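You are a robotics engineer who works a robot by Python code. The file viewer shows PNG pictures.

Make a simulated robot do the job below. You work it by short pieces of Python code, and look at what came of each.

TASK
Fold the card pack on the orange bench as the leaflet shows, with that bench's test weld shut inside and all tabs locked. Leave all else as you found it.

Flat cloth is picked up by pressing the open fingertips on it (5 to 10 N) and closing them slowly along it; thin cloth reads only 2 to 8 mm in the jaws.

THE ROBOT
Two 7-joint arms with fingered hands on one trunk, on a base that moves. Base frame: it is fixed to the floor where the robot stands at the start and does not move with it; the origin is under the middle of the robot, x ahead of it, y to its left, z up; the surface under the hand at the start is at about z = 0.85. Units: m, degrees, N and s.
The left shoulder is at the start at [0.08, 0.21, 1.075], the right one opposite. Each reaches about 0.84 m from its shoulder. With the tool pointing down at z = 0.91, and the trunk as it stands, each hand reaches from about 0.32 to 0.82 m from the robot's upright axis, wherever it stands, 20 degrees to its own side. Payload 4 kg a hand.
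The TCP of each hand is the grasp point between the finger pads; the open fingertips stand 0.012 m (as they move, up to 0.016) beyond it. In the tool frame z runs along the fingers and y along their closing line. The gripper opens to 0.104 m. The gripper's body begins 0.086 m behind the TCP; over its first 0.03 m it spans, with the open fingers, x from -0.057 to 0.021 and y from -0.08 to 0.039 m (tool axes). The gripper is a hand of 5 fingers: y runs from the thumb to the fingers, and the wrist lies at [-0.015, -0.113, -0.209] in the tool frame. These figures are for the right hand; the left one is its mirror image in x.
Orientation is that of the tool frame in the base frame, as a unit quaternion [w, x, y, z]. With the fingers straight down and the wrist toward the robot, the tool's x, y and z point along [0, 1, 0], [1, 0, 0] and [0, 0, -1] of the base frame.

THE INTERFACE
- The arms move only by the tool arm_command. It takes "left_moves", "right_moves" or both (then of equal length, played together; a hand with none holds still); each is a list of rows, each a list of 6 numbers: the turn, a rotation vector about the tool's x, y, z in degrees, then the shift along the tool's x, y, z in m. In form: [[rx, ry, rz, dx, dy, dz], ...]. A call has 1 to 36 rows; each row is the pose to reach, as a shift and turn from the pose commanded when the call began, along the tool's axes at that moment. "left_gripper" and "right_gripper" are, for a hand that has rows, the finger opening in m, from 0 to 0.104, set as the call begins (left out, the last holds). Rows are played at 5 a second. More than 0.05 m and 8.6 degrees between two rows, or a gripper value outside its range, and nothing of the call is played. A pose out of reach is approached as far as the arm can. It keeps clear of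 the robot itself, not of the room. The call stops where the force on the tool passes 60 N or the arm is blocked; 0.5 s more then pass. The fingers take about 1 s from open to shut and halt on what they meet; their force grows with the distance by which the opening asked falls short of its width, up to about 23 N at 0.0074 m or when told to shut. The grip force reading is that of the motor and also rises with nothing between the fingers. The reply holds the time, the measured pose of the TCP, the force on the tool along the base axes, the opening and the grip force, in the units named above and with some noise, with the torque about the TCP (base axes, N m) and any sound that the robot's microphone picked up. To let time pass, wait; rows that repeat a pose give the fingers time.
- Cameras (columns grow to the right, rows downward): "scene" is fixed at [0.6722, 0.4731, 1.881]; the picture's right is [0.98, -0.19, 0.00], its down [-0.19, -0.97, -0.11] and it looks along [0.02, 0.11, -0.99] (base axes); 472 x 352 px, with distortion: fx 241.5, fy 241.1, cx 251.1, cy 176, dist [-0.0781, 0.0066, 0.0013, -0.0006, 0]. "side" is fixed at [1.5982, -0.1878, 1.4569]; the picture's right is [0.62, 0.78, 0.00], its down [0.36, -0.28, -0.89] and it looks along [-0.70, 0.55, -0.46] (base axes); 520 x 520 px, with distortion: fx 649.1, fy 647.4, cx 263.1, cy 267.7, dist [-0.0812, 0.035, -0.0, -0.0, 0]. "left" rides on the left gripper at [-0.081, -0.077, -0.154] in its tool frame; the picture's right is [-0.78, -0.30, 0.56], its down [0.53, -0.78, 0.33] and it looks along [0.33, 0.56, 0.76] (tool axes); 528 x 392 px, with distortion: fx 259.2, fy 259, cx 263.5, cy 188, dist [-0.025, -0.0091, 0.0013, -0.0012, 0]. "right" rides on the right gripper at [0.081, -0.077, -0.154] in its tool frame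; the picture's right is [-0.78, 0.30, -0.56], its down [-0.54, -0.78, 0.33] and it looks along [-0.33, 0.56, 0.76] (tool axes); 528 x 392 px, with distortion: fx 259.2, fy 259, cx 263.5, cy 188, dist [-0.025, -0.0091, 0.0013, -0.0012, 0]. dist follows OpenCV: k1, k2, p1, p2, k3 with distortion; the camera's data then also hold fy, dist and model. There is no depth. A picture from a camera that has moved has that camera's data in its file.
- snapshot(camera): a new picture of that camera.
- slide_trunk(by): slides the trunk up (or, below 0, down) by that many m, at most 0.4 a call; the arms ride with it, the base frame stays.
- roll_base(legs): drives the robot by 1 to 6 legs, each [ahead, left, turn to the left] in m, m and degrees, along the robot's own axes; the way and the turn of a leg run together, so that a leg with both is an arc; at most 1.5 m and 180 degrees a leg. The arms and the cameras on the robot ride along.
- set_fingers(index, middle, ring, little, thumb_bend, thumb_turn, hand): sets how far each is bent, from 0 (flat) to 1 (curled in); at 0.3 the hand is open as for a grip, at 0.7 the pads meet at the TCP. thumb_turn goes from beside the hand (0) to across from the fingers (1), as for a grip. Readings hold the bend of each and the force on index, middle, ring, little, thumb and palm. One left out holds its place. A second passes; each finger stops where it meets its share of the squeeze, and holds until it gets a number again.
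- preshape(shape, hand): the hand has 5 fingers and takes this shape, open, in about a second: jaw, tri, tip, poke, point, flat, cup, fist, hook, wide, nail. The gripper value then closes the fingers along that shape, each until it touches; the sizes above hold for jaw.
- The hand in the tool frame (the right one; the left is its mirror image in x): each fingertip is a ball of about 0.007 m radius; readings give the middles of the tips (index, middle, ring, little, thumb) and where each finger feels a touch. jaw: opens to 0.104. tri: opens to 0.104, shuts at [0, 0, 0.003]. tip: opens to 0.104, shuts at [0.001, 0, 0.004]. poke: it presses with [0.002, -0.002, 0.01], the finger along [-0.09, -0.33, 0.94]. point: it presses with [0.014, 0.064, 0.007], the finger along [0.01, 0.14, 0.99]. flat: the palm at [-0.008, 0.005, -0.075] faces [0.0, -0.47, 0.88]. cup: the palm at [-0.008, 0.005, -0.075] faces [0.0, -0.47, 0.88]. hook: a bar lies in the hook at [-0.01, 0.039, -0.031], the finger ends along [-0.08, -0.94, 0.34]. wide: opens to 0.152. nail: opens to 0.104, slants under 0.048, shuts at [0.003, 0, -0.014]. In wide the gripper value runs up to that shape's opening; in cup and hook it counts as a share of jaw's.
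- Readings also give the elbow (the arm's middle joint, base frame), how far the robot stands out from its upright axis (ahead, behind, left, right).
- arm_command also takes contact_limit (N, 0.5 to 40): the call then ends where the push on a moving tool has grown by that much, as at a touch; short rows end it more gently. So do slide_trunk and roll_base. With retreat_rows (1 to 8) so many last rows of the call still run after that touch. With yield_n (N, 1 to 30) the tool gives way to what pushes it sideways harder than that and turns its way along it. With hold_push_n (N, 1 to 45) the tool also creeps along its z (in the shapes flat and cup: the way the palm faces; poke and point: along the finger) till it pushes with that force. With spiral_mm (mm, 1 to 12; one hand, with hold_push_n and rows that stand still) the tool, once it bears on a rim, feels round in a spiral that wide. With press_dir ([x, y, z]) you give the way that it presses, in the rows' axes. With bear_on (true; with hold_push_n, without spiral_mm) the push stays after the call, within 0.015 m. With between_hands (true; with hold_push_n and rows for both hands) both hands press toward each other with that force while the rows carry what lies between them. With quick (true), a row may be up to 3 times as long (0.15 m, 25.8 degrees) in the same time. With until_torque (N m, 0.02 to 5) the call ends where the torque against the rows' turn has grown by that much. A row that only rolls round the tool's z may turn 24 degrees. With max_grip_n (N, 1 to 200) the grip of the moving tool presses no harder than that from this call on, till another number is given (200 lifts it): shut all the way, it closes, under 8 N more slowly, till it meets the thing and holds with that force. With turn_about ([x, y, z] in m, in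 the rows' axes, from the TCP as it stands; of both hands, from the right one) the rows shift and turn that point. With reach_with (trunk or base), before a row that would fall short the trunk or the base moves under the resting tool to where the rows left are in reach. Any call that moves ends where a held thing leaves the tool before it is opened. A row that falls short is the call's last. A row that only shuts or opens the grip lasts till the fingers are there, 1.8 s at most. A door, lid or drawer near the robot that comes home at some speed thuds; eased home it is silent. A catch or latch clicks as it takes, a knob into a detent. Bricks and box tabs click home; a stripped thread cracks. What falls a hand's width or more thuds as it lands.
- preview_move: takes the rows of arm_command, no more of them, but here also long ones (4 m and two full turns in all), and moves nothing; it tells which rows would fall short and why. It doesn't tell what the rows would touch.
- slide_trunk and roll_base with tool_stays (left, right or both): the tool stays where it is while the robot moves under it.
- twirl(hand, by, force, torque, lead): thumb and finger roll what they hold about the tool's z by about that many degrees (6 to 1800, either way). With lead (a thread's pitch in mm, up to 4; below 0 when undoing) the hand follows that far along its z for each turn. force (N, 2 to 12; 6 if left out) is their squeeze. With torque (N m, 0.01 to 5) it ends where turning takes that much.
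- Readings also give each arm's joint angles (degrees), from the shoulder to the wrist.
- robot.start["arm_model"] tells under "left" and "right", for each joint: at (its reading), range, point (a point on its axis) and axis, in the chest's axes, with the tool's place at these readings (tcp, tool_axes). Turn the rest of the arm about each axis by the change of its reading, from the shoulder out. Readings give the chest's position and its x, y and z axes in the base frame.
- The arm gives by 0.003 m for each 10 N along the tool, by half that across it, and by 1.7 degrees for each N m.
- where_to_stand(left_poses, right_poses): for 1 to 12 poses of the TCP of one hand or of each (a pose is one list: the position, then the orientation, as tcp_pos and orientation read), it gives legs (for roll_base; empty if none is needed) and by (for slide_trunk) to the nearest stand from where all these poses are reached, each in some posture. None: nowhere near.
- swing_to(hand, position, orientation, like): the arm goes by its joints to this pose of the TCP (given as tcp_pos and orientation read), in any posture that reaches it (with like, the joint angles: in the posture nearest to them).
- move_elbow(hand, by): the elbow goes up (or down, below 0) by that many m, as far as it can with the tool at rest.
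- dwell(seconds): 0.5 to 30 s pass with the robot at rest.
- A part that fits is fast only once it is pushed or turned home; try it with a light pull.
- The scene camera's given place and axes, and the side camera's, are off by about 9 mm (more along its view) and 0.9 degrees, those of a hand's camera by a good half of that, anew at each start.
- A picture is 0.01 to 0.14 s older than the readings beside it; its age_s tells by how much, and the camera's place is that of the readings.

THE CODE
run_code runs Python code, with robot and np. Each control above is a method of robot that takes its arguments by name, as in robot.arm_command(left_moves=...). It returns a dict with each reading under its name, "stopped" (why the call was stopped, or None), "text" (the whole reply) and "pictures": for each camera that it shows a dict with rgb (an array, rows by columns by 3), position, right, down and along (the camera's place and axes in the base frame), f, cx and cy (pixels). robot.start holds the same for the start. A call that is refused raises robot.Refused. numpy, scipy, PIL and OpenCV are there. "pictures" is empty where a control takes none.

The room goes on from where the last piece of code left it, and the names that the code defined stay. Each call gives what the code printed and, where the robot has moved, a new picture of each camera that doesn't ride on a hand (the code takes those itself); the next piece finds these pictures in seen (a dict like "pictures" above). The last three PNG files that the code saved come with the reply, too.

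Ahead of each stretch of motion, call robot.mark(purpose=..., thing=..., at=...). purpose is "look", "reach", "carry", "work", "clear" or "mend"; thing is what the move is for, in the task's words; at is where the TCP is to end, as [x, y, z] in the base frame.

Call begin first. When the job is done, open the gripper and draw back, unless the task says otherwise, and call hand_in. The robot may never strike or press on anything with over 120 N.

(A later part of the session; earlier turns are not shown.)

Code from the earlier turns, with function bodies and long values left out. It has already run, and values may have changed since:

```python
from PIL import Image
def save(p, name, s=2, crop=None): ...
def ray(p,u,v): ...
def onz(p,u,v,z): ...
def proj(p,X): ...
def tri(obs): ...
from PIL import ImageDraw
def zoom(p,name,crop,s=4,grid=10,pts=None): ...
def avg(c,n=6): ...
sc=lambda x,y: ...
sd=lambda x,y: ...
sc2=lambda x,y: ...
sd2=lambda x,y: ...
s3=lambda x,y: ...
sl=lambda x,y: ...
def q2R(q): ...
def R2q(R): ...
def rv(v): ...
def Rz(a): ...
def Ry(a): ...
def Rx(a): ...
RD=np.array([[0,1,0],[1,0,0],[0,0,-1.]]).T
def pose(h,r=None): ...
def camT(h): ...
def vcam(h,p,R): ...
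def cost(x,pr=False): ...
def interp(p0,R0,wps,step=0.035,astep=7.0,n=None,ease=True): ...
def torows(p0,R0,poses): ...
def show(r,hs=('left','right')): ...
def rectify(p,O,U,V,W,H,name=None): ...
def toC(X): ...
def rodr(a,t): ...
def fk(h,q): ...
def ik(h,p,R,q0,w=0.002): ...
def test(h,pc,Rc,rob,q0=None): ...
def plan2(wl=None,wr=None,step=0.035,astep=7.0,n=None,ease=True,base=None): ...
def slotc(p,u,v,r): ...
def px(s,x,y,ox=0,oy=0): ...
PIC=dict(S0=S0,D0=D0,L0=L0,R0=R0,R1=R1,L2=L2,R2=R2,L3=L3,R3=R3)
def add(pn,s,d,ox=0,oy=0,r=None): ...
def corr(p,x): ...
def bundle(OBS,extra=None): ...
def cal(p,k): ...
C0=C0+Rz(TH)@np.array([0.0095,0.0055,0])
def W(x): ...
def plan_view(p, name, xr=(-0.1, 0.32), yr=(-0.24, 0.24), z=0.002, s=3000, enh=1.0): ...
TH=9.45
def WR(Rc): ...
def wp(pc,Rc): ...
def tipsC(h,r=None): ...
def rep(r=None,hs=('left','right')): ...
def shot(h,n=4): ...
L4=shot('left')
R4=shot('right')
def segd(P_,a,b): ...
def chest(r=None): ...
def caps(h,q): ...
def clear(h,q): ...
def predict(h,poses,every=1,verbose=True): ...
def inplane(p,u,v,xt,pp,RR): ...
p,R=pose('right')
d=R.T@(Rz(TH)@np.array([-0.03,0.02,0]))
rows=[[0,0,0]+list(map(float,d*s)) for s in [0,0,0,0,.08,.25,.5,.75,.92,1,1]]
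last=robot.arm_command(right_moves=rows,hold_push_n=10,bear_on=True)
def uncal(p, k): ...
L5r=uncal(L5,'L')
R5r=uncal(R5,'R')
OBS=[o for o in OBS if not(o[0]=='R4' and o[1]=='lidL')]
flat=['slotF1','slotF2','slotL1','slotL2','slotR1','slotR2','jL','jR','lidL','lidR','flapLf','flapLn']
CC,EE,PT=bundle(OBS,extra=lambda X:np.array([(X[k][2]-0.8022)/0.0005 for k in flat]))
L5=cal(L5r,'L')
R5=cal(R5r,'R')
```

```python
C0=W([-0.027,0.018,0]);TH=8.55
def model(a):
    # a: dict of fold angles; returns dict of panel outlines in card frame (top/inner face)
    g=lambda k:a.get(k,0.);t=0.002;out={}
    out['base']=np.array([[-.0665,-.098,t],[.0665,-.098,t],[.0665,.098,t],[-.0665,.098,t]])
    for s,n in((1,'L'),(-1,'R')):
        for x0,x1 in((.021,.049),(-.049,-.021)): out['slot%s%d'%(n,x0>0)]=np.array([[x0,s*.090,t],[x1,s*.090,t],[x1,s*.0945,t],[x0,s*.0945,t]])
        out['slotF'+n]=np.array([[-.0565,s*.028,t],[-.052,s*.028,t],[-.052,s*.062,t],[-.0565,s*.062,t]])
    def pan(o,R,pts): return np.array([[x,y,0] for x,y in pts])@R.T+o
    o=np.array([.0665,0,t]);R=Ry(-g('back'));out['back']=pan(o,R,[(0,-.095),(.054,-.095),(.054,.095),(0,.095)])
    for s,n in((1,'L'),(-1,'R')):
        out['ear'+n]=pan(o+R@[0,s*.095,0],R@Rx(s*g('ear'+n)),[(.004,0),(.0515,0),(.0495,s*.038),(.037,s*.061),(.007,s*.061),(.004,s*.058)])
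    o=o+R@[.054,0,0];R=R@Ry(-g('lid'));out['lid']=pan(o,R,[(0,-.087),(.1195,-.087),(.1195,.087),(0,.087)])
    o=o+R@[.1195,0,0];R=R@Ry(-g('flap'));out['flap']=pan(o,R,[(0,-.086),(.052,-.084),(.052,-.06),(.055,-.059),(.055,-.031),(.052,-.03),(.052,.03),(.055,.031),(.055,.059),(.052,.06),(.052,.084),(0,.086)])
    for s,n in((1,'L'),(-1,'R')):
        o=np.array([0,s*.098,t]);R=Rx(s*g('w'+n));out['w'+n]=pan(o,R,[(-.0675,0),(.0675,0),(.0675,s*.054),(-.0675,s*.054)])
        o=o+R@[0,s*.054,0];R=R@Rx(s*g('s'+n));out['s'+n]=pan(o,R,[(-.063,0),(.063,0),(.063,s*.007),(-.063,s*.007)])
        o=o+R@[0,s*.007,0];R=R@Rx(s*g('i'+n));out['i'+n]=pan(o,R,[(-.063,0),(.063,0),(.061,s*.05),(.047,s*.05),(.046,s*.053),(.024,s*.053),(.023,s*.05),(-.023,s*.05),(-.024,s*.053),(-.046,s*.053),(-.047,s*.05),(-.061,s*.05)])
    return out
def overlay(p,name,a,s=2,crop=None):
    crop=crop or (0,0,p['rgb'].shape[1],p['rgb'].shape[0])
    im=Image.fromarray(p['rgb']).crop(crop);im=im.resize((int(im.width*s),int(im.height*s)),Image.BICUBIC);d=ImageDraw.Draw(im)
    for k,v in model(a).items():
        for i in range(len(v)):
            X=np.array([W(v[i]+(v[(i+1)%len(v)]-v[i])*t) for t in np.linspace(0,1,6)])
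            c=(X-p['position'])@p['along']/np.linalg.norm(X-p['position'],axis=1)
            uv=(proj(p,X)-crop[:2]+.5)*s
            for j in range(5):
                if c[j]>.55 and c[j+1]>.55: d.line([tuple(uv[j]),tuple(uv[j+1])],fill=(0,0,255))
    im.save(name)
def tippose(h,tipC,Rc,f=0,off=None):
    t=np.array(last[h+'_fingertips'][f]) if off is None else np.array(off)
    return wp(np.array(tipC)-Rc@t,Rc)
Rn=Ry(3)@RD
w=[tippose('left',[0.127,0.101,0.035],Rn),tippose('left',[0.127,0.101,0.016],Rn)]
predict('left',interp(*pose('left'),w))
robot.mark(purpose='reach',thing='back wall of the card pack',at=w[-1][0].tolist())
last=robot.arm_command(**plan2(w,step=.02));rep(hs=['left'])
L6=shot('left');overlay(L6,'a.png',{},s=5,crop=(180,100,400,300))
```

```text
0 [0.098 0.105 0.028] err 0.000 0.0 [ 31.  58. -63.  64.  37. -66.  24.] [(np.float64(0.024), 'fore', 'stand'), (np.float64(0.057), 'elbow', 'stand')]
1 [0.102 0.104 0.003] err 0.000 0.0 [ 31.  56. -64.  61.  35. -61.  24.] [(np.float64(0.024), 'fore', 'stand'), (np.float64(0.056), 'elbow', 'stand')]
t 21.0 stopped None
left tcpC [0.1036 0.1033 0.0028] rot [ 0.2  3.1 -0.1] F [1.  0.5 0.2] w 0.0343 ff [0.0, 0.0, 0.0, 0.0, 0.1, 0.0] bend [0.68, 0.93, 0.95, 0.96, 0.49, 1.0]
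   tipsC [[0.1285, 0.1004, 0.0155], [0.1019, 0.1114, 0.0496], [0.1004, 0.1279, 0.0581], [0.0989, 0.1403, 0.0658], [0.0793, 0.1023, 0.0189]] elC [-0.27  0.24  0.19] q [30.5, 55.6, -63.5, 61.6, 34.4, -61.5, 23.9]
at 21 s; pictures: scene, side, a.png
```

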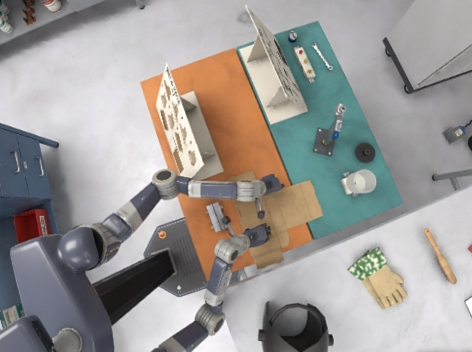

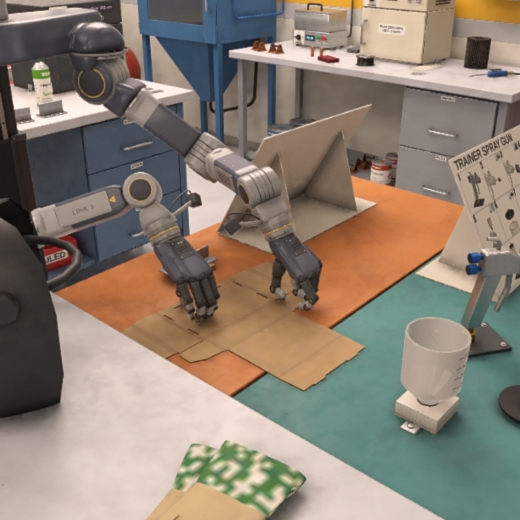

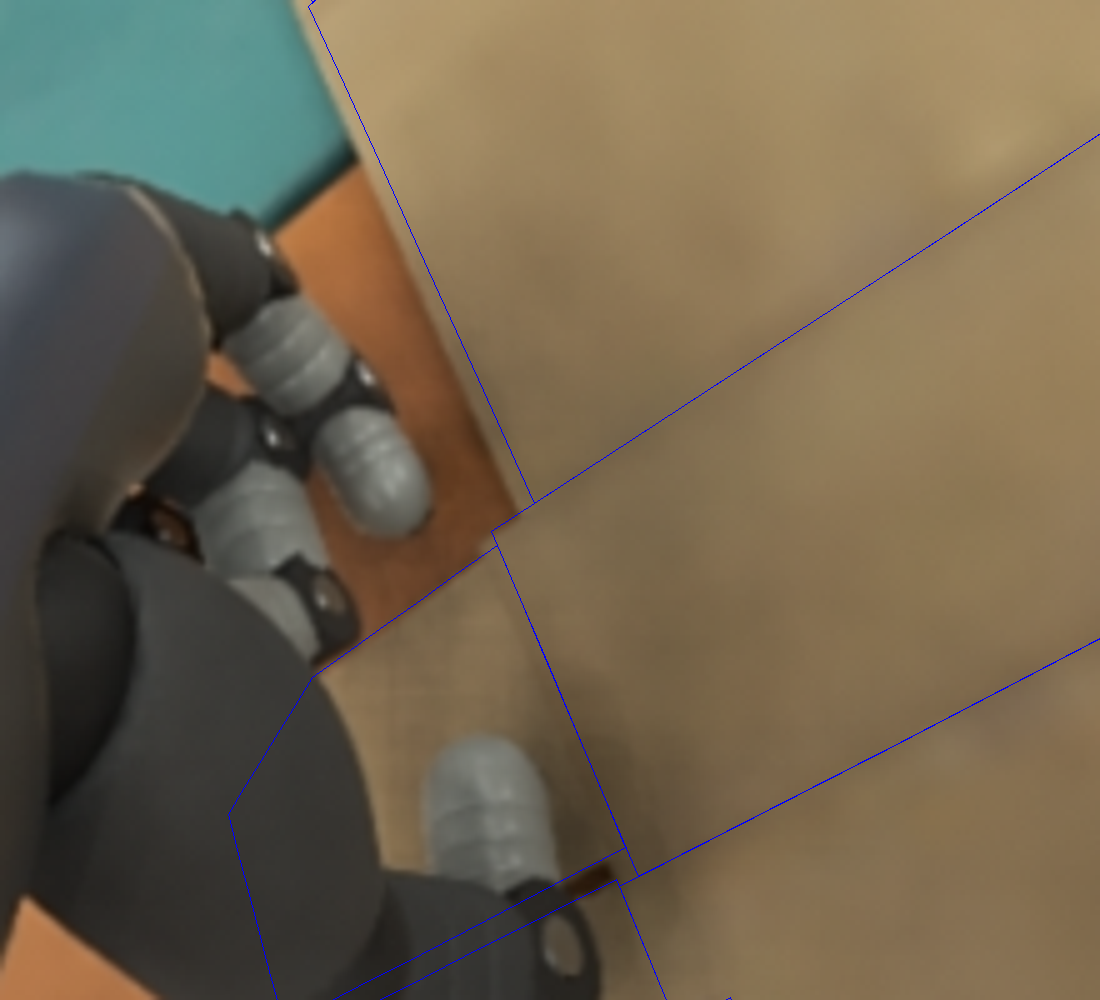

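```python
def relrows(h,ds,base=None):
    p,R=base or pose(h); return [[0,0,0]+[float(v) for v in R.T@(Rz(TH)@np.array(d,float))] for d in ds]
last=robot.arm_command(left_moves=relrows('left',[[0,0,-.003*i] for i in range(1,5)]),contact_limit=2.5);rep(hs=['left'])
```

```text
t 22.5 stopped stopped in row 4 (left hand): the force on the tool changed by as much as was asked; the commanded pose now lies on the row's line, as far along as the tool got
left tcpC [ 0.1051  0.1027 -0.0065] rot [ 0.2  3.1 -0.1] F [-0.6 -0.5  0.1] w 0.0341 ff [0.1, 0.0, 0.0, 0.0, 0.2, 0.0] bend [0.68, 0.93, 0.95, 0.96, 0.49, 1.0]
   tipsC [[0.13, 0.0998, 0.0062], [0.1034, 0.1108, 0.0403], [0.1019, 0.1273, 0.0488], [0.1004, 0.1396, 0.0565], [0.0808, 0.1017, 0.0096]] elC [-0.27  0.23  0.18] q [30.0, 55.1, -63.4, 60.4, 34.0, -60.4, 23.7]
  > stopped in row 4 (left hand): the force on the tool changed by as much as was asked; the commanded pose now lies on the row's line, as far along as the tool got
at 22 s; pictures: scene, side
```

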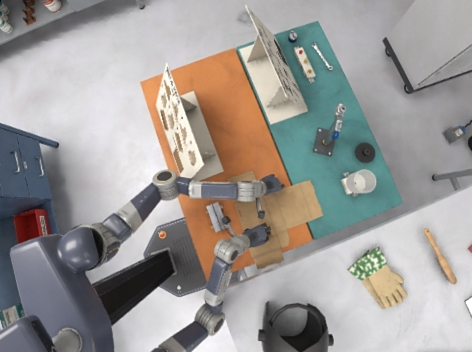

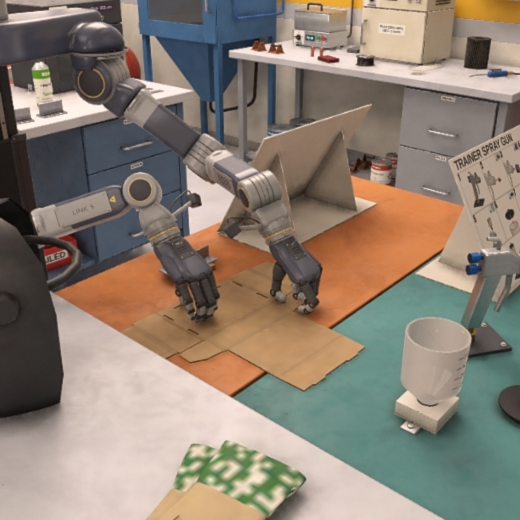

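```python
robot.mark(purpose='work',thing='back wall: nail under its edge',at=W([0.09,0.103,-0.007]).tolist())
last=robot.arm_command(left_moves=[[0]*6]*4,hold_push_n=3,bear_on=True);rep(hs=['left'])
L6=shot('left');overlay(L6,'a.png',{},s=5,crop=(180,100,400,300))
```

```text
t 23.8 stopped None
left tcpC [ 0.1043  0.1026 -0.006 ] rot [ 0.   2.8 -0. ] F [0.1 0.2 2.7] w 0.0336 ff [2.5, 0.1, 0.0, 0.1, 0.5, 0.0] bend [0.69, 0.93, 0.95, 0.96, 0.5, 1.0]
   tipsC [[0.1291, 0.0998, 0.0068], [0.1023, 0.1109, 0.0408], [0.1007, 0.1274, 0.0492], [0.0992, 0.1397, 0.0568], [0.0797, 0.1005, 0.0099]] elC [-0.27  0.24  0.19] q [30.0, 55.0, -63.4, 60.5, 33.8, -60.3, 23.7]
   touch [[-0.0047, 0.0199, -0.0063], None, None, None, [0.0011, -0.0192, -0.0086]]
at 24 s; pictures: scene, side, a.png
```

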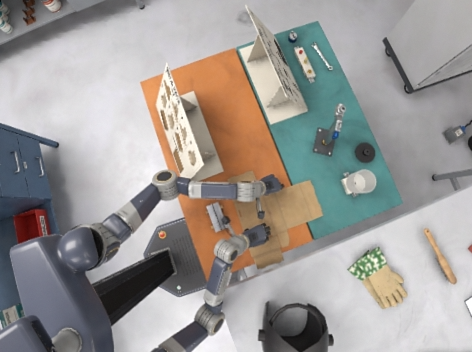

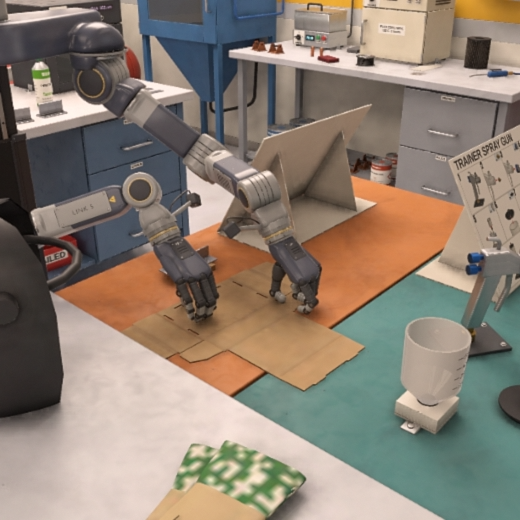

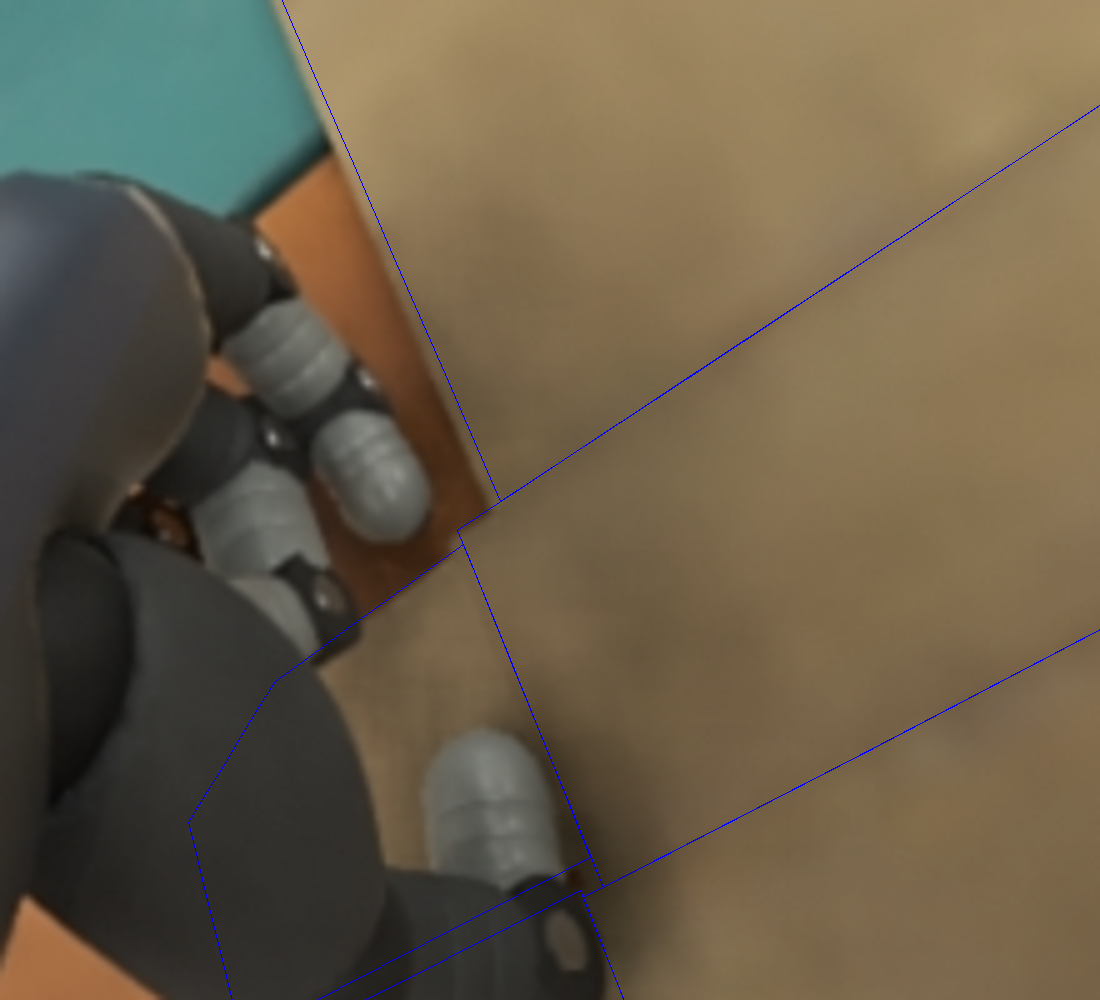

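```python
NL=np.array([-0.003,0.0199,-0.0063])
def offC(h,off): p,R=pose(h); return toC(p+R@off)
n0=offC('left',NL);print(n0)
ps=[tippose('left',n0+[-0.008*s,0.001*s,0],Ry(3+3*min(1,2*s))@RD,off=NL) for s in (.2,.4,.6,.8,1,1)]
last=robot.arm_command(left_moves=torows(*pose('left'),ps),hold_push_n=3,bear_on=True);rep();print(offC('left',NL))
L6=shot('left');overlay(L6,'a.png',{},s=5,crop=(180,100,400,300))
R6=shot('right');overlay(R6,'b.png',{},s=3,crop=(0,0,400,330))
```

```text
[ 0.1244  0.0996 -0.0007]
t 25.1 stopped None
left tcpC [ 0.0965  0.1036 -0.0033] rot [ 0.2  5.9 -0.1] F [ 0.6 -0.3  3.3] w 0.0345 ff [2.9, 0.1, 0.1, 0.0, 0.0, 0.0] bend [0.68, 0.93, 0.95, 0.96, 0.48, 1.0]
   tipsC [[0.122, 0.1007, 0.0081], [0.0972, 0.1117, 0.0435], [0.0961, 0.1282, 0.052], [0.095, 0.1405, 0.0598], [0.0729, 0.1014, 0.0139]] elC [-0.27  0.24  0.19] q [29.6, 56.0, -62.9, 59.8, 36.0, -63.6, 22.5]
   touch [[-0.0053, 0.023, -0.0061], None, None, None, None]
right tcpC [-0.0155 -0.0412  0.0145] rot [ 0.3 -0.5  1.3] F [-1.1 -0.3  9.2] w 0.0451 ff [4.9, 1.2, 0.0, 0.0, 3.9, 0.0] bend [0.53, 0.52, 0.51, 0.51, 0.52, 1.0]
   tipsC [[0.013, -0.0343, 0.0111], [0.0157, -0.0517, 0.0115], [0.0177, -0.067, 0.0147], [0.0201, -0.0828, 0.0269], [-0.0447, -0.0418, 0.0118]] elC [-0.29 -0.3   0.13] q [-11.5, 40.2, -42.5, 75.3, -2.7, -81.9, 51.6]
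   touch [[0.0086, 0.03, 0.012], [-0.0095, 0.0289, 0.0121], None, None, [0.0042, -0.0325, 0.0111]]
[0.117  0.1005 0.0009]
at 25 s; pictures: scene, side, a.png, b.png
```

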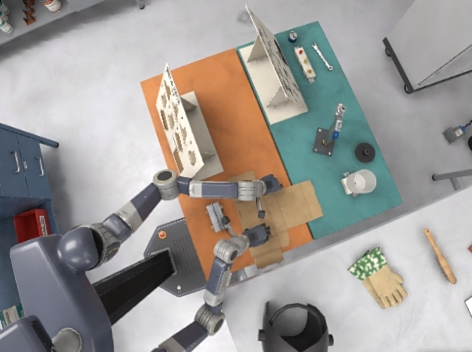

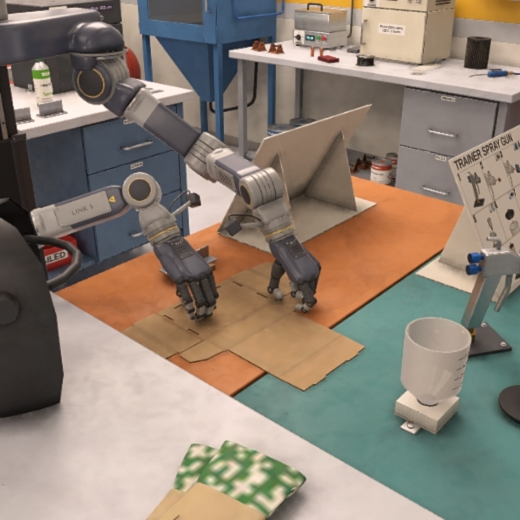

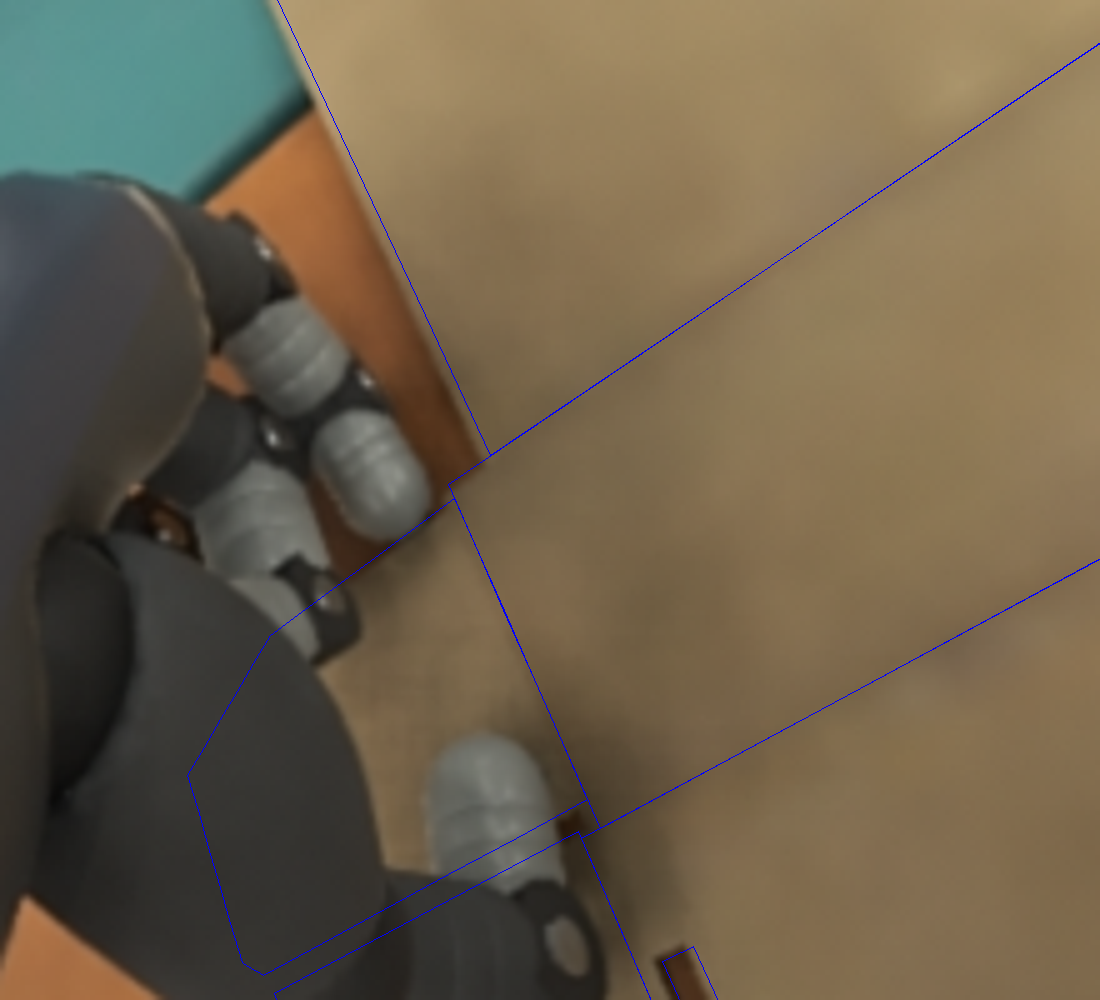

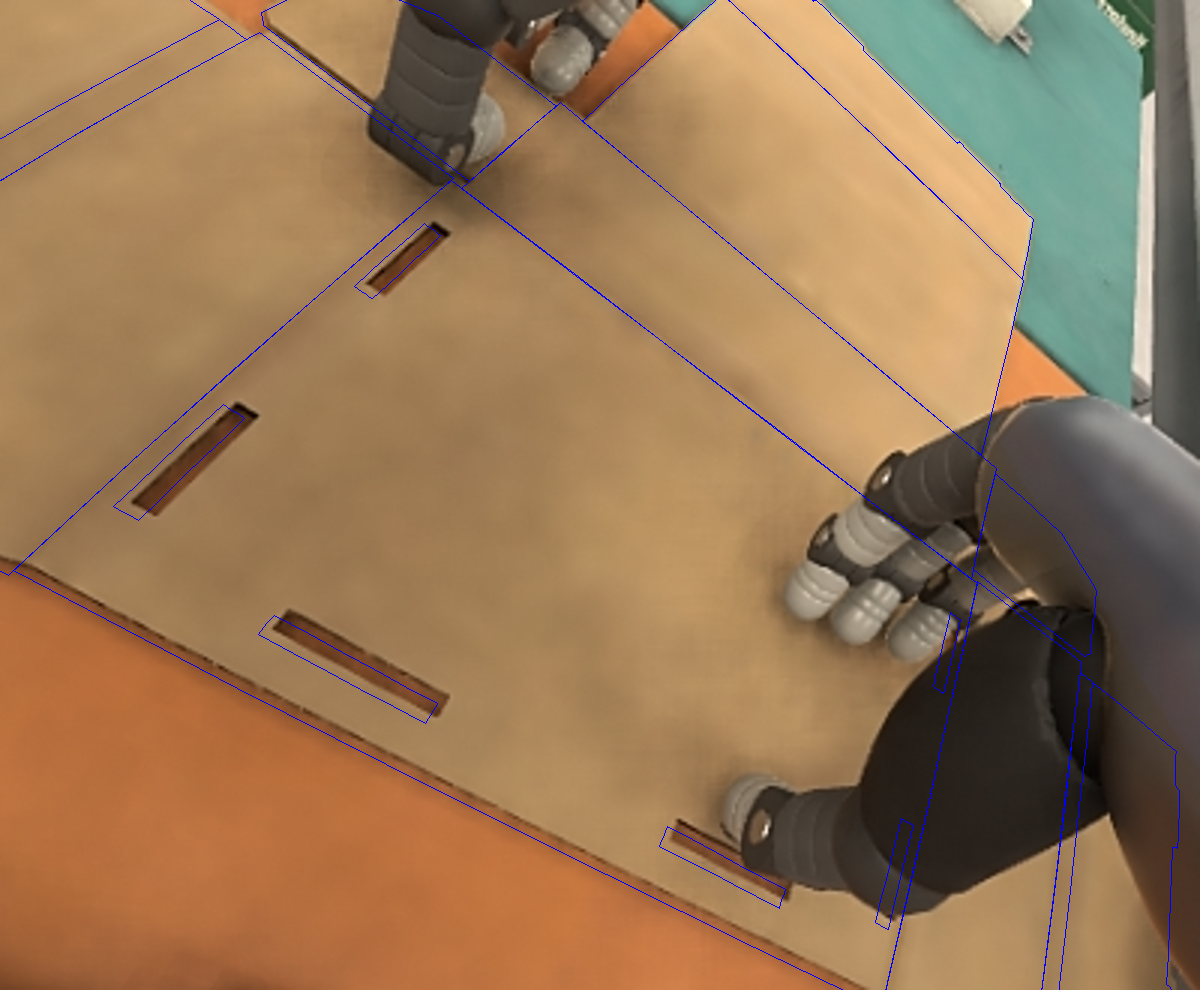

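```python
n0=offC('left',NL)
ps=[tippose('left',n0+[-0.004*s,0,0],Ry(5.9-1.9*min(1,2*s))@RD,off=NL) for s in (.25,.5,.75,1,1)]
last=robot.arm_command(left_moves=torows(*pose('left'),ps),hold_push_n=3,bear_on=True);rep();print(offC('left',NL))
L6=shot('left');overlay(L6,'a.png',{},s=5,crop=(180,100,400,300))
R6=shot('right');overlay(R6,'b.png',{},s=8,crop=(100,0,240,90))
```

```text
t 26.4 stopped None
left tcpC [ 0.093   0.1047 -0.0042] rot [-0.2  4.1 -0. ] F [ 3.5 -0.6  3. ] w 0.0364 ff [4.8, 0.0, 0.0, 0.0, 0.1, 0.1] bend [0.65, 0.93, 0.95, 0.96, 0.48, 1.0]
   tipsC [[0.1193, 0.1034, 0.0071], [0.0922, 0.1131, 0.0426], [0.0908, 0.1297, 0.0509], [0.0894, 0.1421, 0.0586], [0.0689, 0.1026, 0.0123]] elC [-0.28  0.24  0.18] q [31.4, 54.3, -63.2, 62.8, 34.3, -62.7, 23.5]
   touch [[-0.0027, 0.0223, -0.0074], None, None, None, None]
right tcpC [-0.0155 -0.0412  0.0145] rot [ 0.3 -0.5  1.3] F [-1.  -0.  10.4] w 0.0451 ff [5.3, 1.2, 0.0, 0.0, 3.8, 0.1] bend [0.53, 0.52, 0.51, 0.51, 0.52, 1.0]
   tipsC [[0.013, -0.0343, 0.0111], [0.0157, -0.0517, 0.0115], [0.0177, -0.067, 0.0147], [0.0201, -0.0828, 0.0269], [-0.0453, -0.0418, 0.0123]] elC [-0.29 -0.3   0.13] q [-11.5, 40.2, -42.5, 75.4, -2.7, -81.9, 51.6]
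   touch [[0.0092, 0.0306, 0.0126], [-0.0095, 0.029, 0.012], None, None, [0.0043, -0.0326, 0.0114]]
[0.1133 0.1017 0.0007]
at 26 s; pictures: scene, side, a.png, b.png
```

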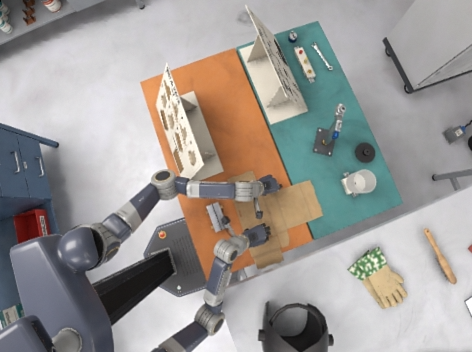

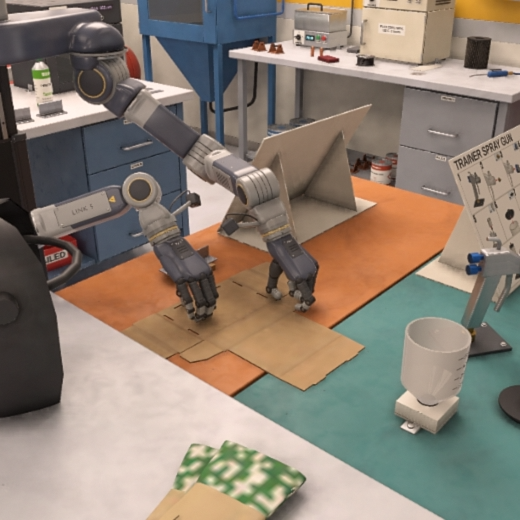

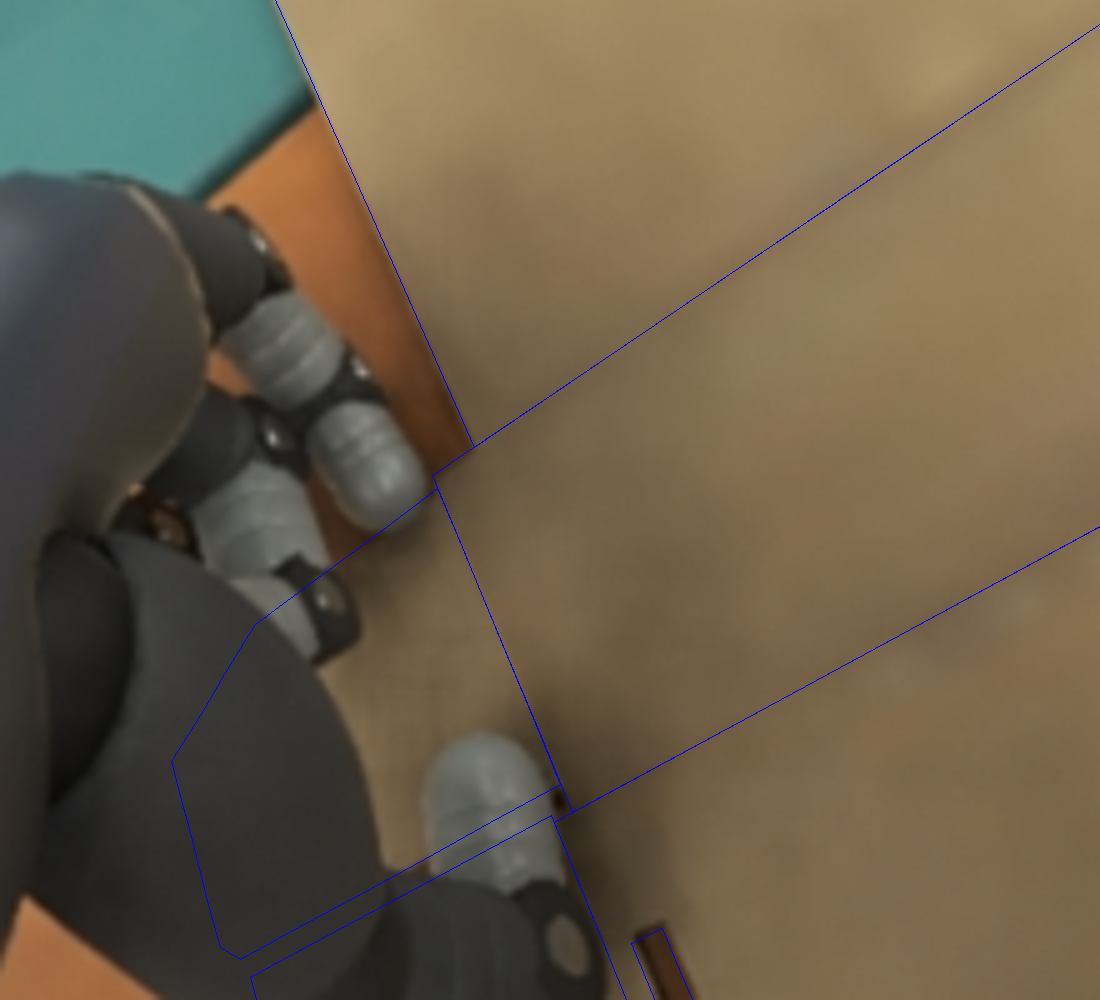

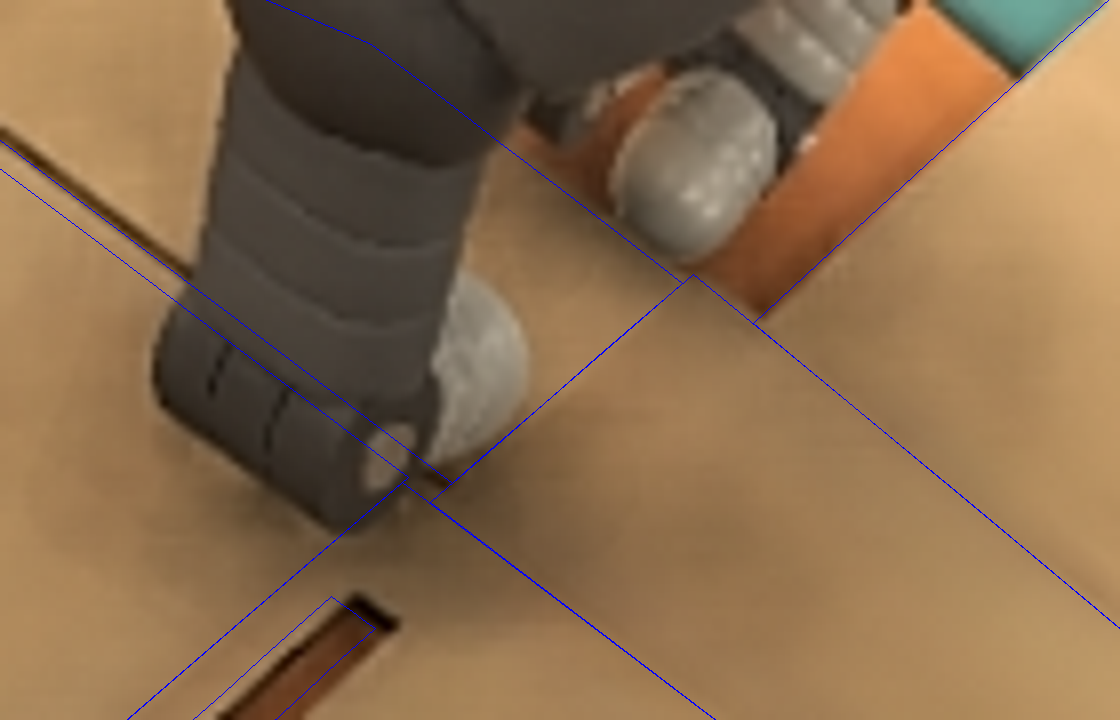

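```python
TIPL=np.array([-0.0024,0.0249,-0.0135])
t0=offC('left',TIPL);print(t0)
def backpose(th,pitch,roll,r=0.0475,y=0.1025):
    c,s=np.cos(np.radians(th)),np.sin(np.radians(th))
    Rc=Rx(-roll)@Ry(pitch)@RD
    o=Ry(pitch-4)@np.array([0.0035,0,0.006])
    return tippose('left',np.array([.0665+r*c,y,.001+r*s])+o,Rc,off=TIPL)
ps=[backpose(th,4-th*.15,th*.2) for th in (3,7,12,18,24,30)]
robot.mark(purpose='work',thing='fold the back wall up',at=ps[-1][0].tolist())
last=robot.arm_command(left_moves=torows(*pose('left'),ps));rep()
L6=shot('left');overlay(L6,'a.png',{'back':30},s=2.5)
R6=shot('right');overlay(R6,'b.png',{'back':30},s=2.5)
D6=shot('side');overlay(D6,'c.png',{'back':30},s=4,crop=(100,200,400,420))
```

```text
[0.1188 0.1023 0.0075]
t 28.4 stopped None
left tcpC [0.0855 0.1029 0.0132] rot [-5.6 -0.3 -0.1] F [-0.5  0.1  0.5] w 0.0346 ff [0.1, 0.0, 0.0, 0.0, 0.0, 0.0] bend [0.68, 0.93, 0.95, 0.96, 0.48, 1.0]
   tipsC [[0.1096, 0.1023, 0.0282], [0.0811, 0.1157, 0.0587], [0.0791, 0.133, 0.0654], [0.0771, 0.1461, 0.0717], [0.0601, 0.1023, 0.0279]] elC [-0.31  0.25  0.16] q [37.1, 50.4, -61.9, 70.7, 34.9, -60.7, 23.0]
right tcpC [-0.0158 -0.0411  0.0145] rot [ 0.3 -0.5  1.3] F [-1.5 -0.8 10. ] w 0.0458 ff [5.0, 1.4, 0.0, 0.0, 3.7, 0.0] bend [0.54, 0.52, 0.51, 0.51, 0.51, 1.0]
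   tipsC [[0.0121, -0.0348, 0.0108], [0.0147, -0.0516, 0.0109], [0.0174, -0.0669, 0.0147], [0.0198, -0.0827, 0.0269], [-0.0461, -0.043, 0.0128]] elC [-0.29 -0.3   0.13] q [-11.5, 40.2, -42.5, 75.3, -2.6, -81.9, 51.5]
   touch [[0.0095, 0.0296, 0.0119], [-0.0093, 0.0286, 0.012], None, None, [0.0034, -0.0341, 0.0113]]
at 28 s; pictures: scene, side, a.png, b.png, c.png
```

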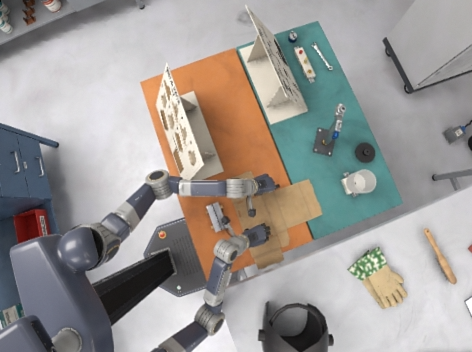

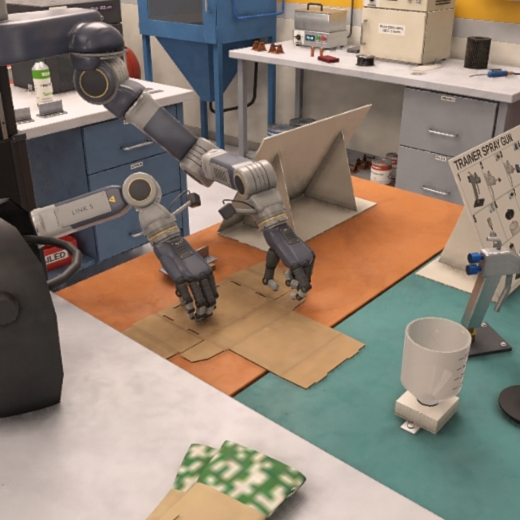

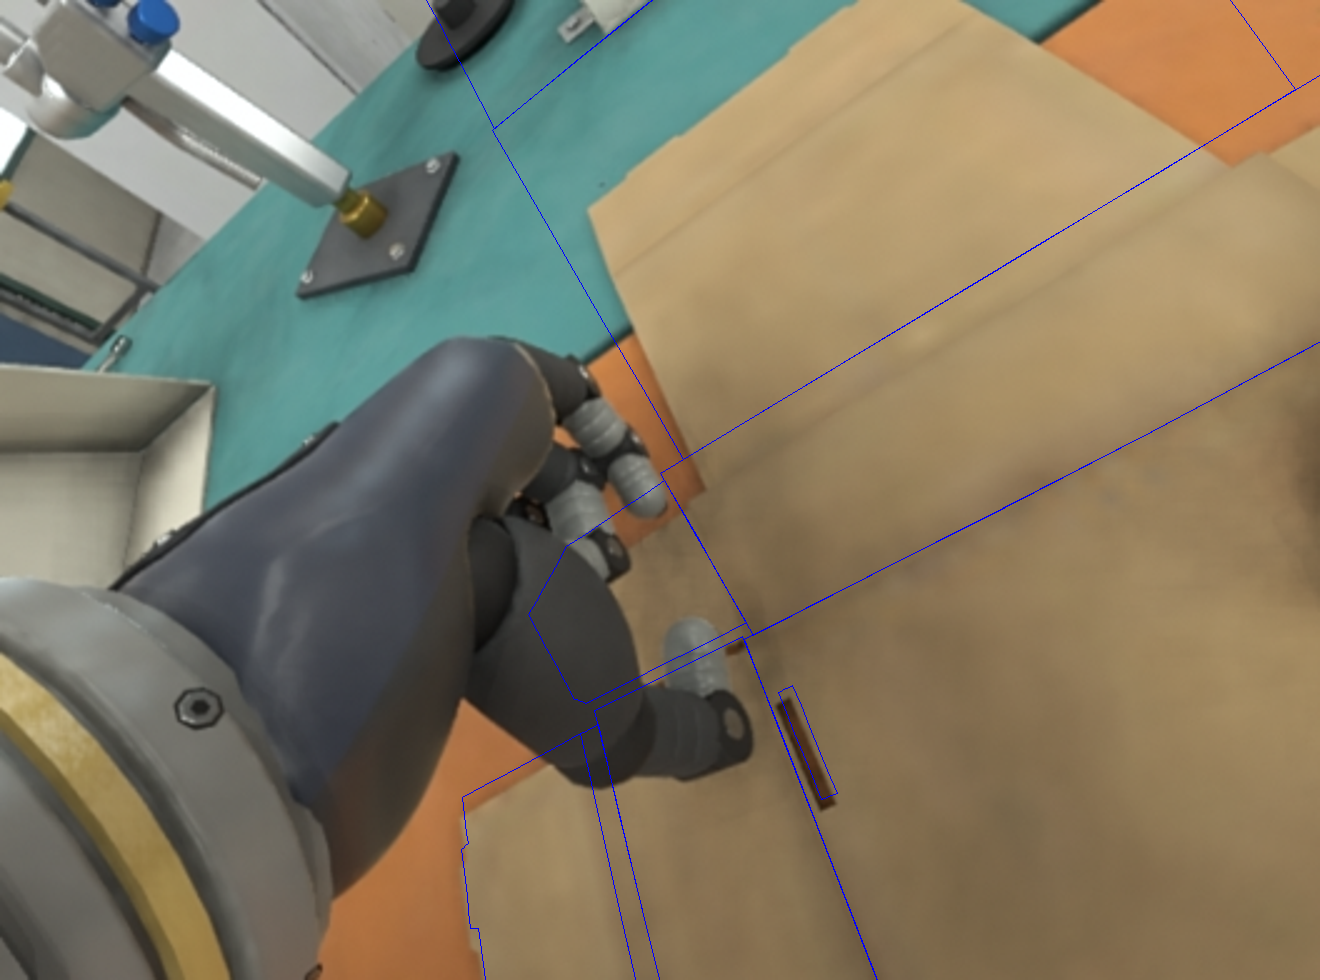

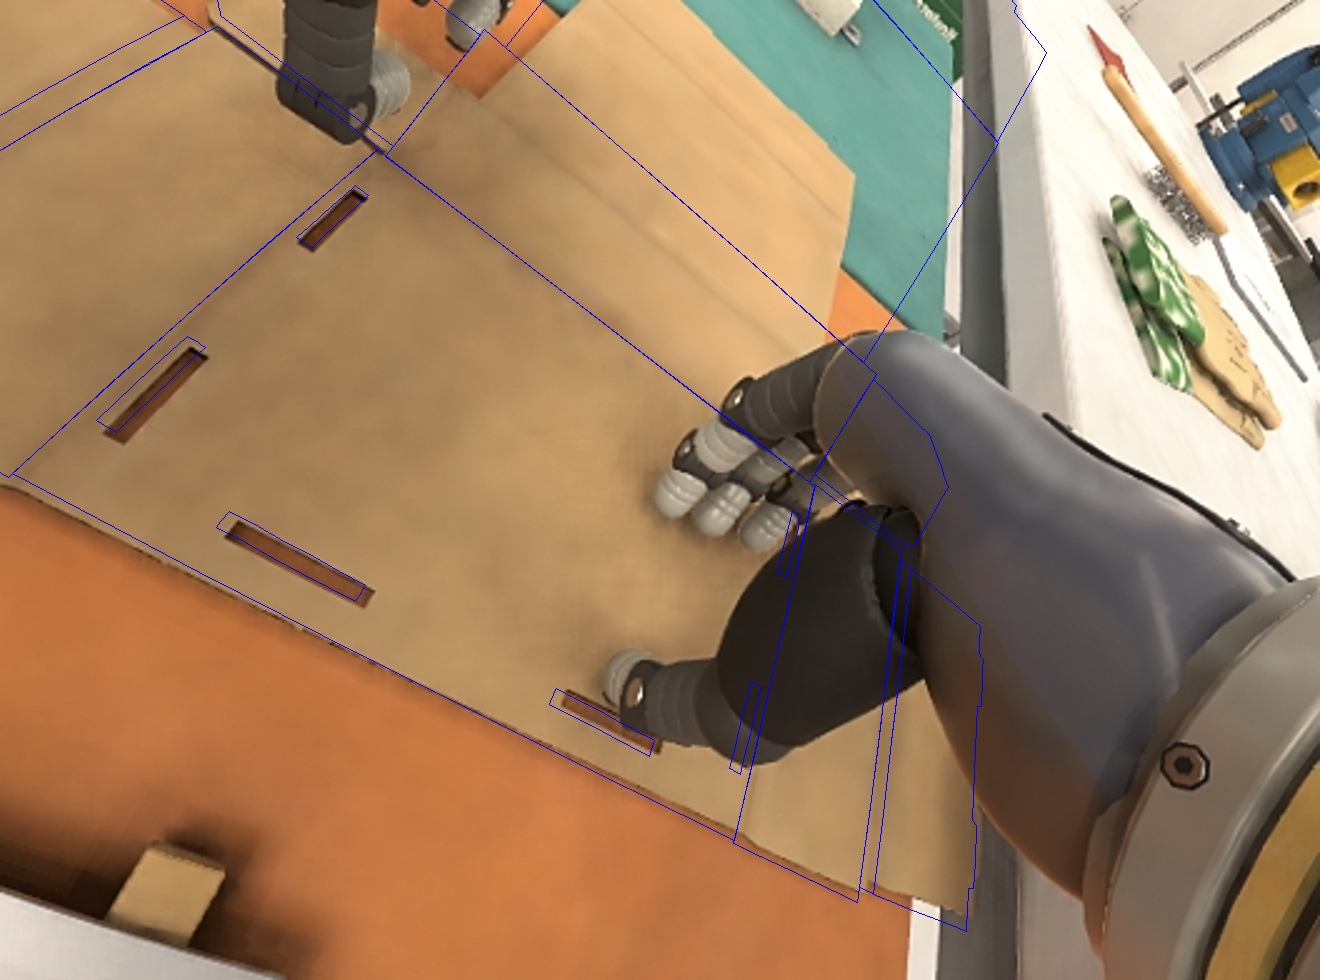

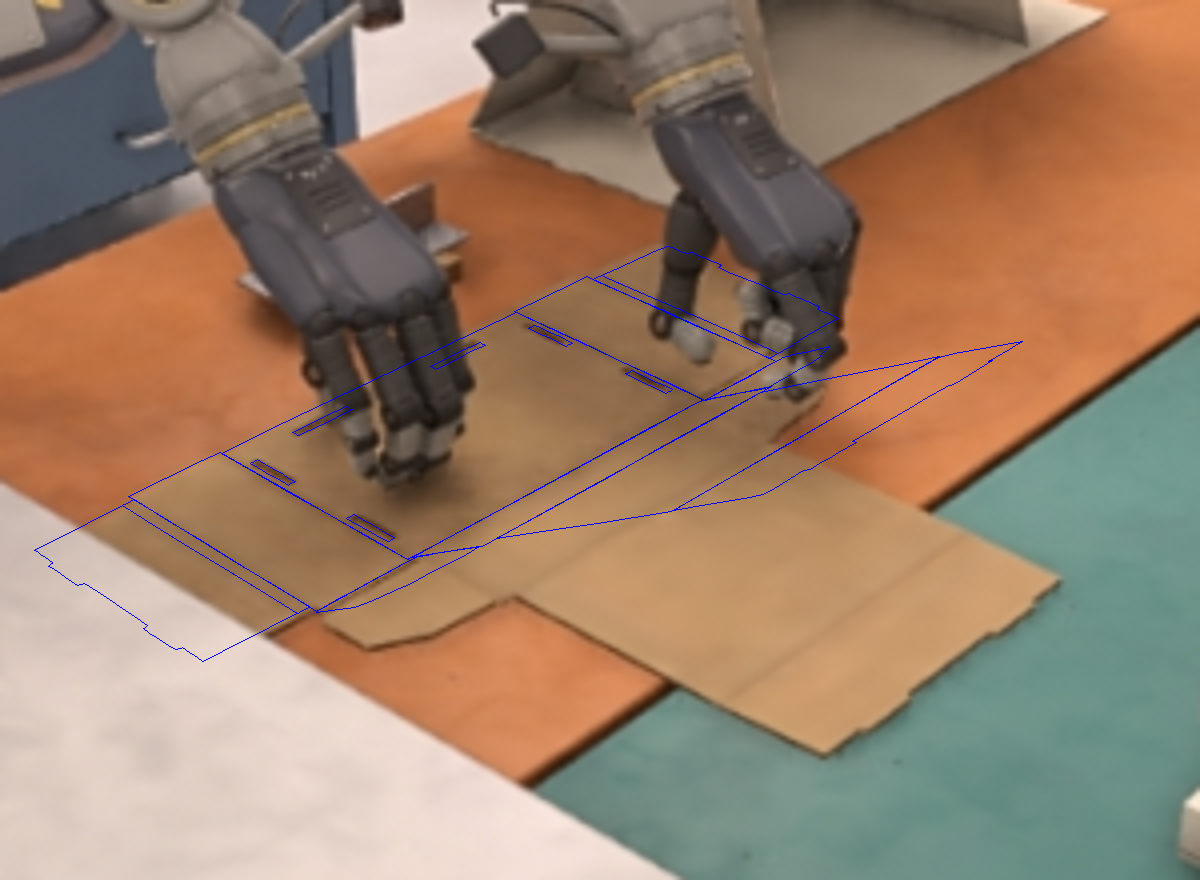

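```python
overlay(D6,'c.png',{},s=10,crop=(240,270,340,340))
zoom(D6,'a.png',(240,270,340,340),10)
plan_view(L6,'b.png',xr=(-.0,.32),yr=(-.12,.22),enh=2)
```

```text
at 28 s; pictures: c.png, a.png, b.png
```

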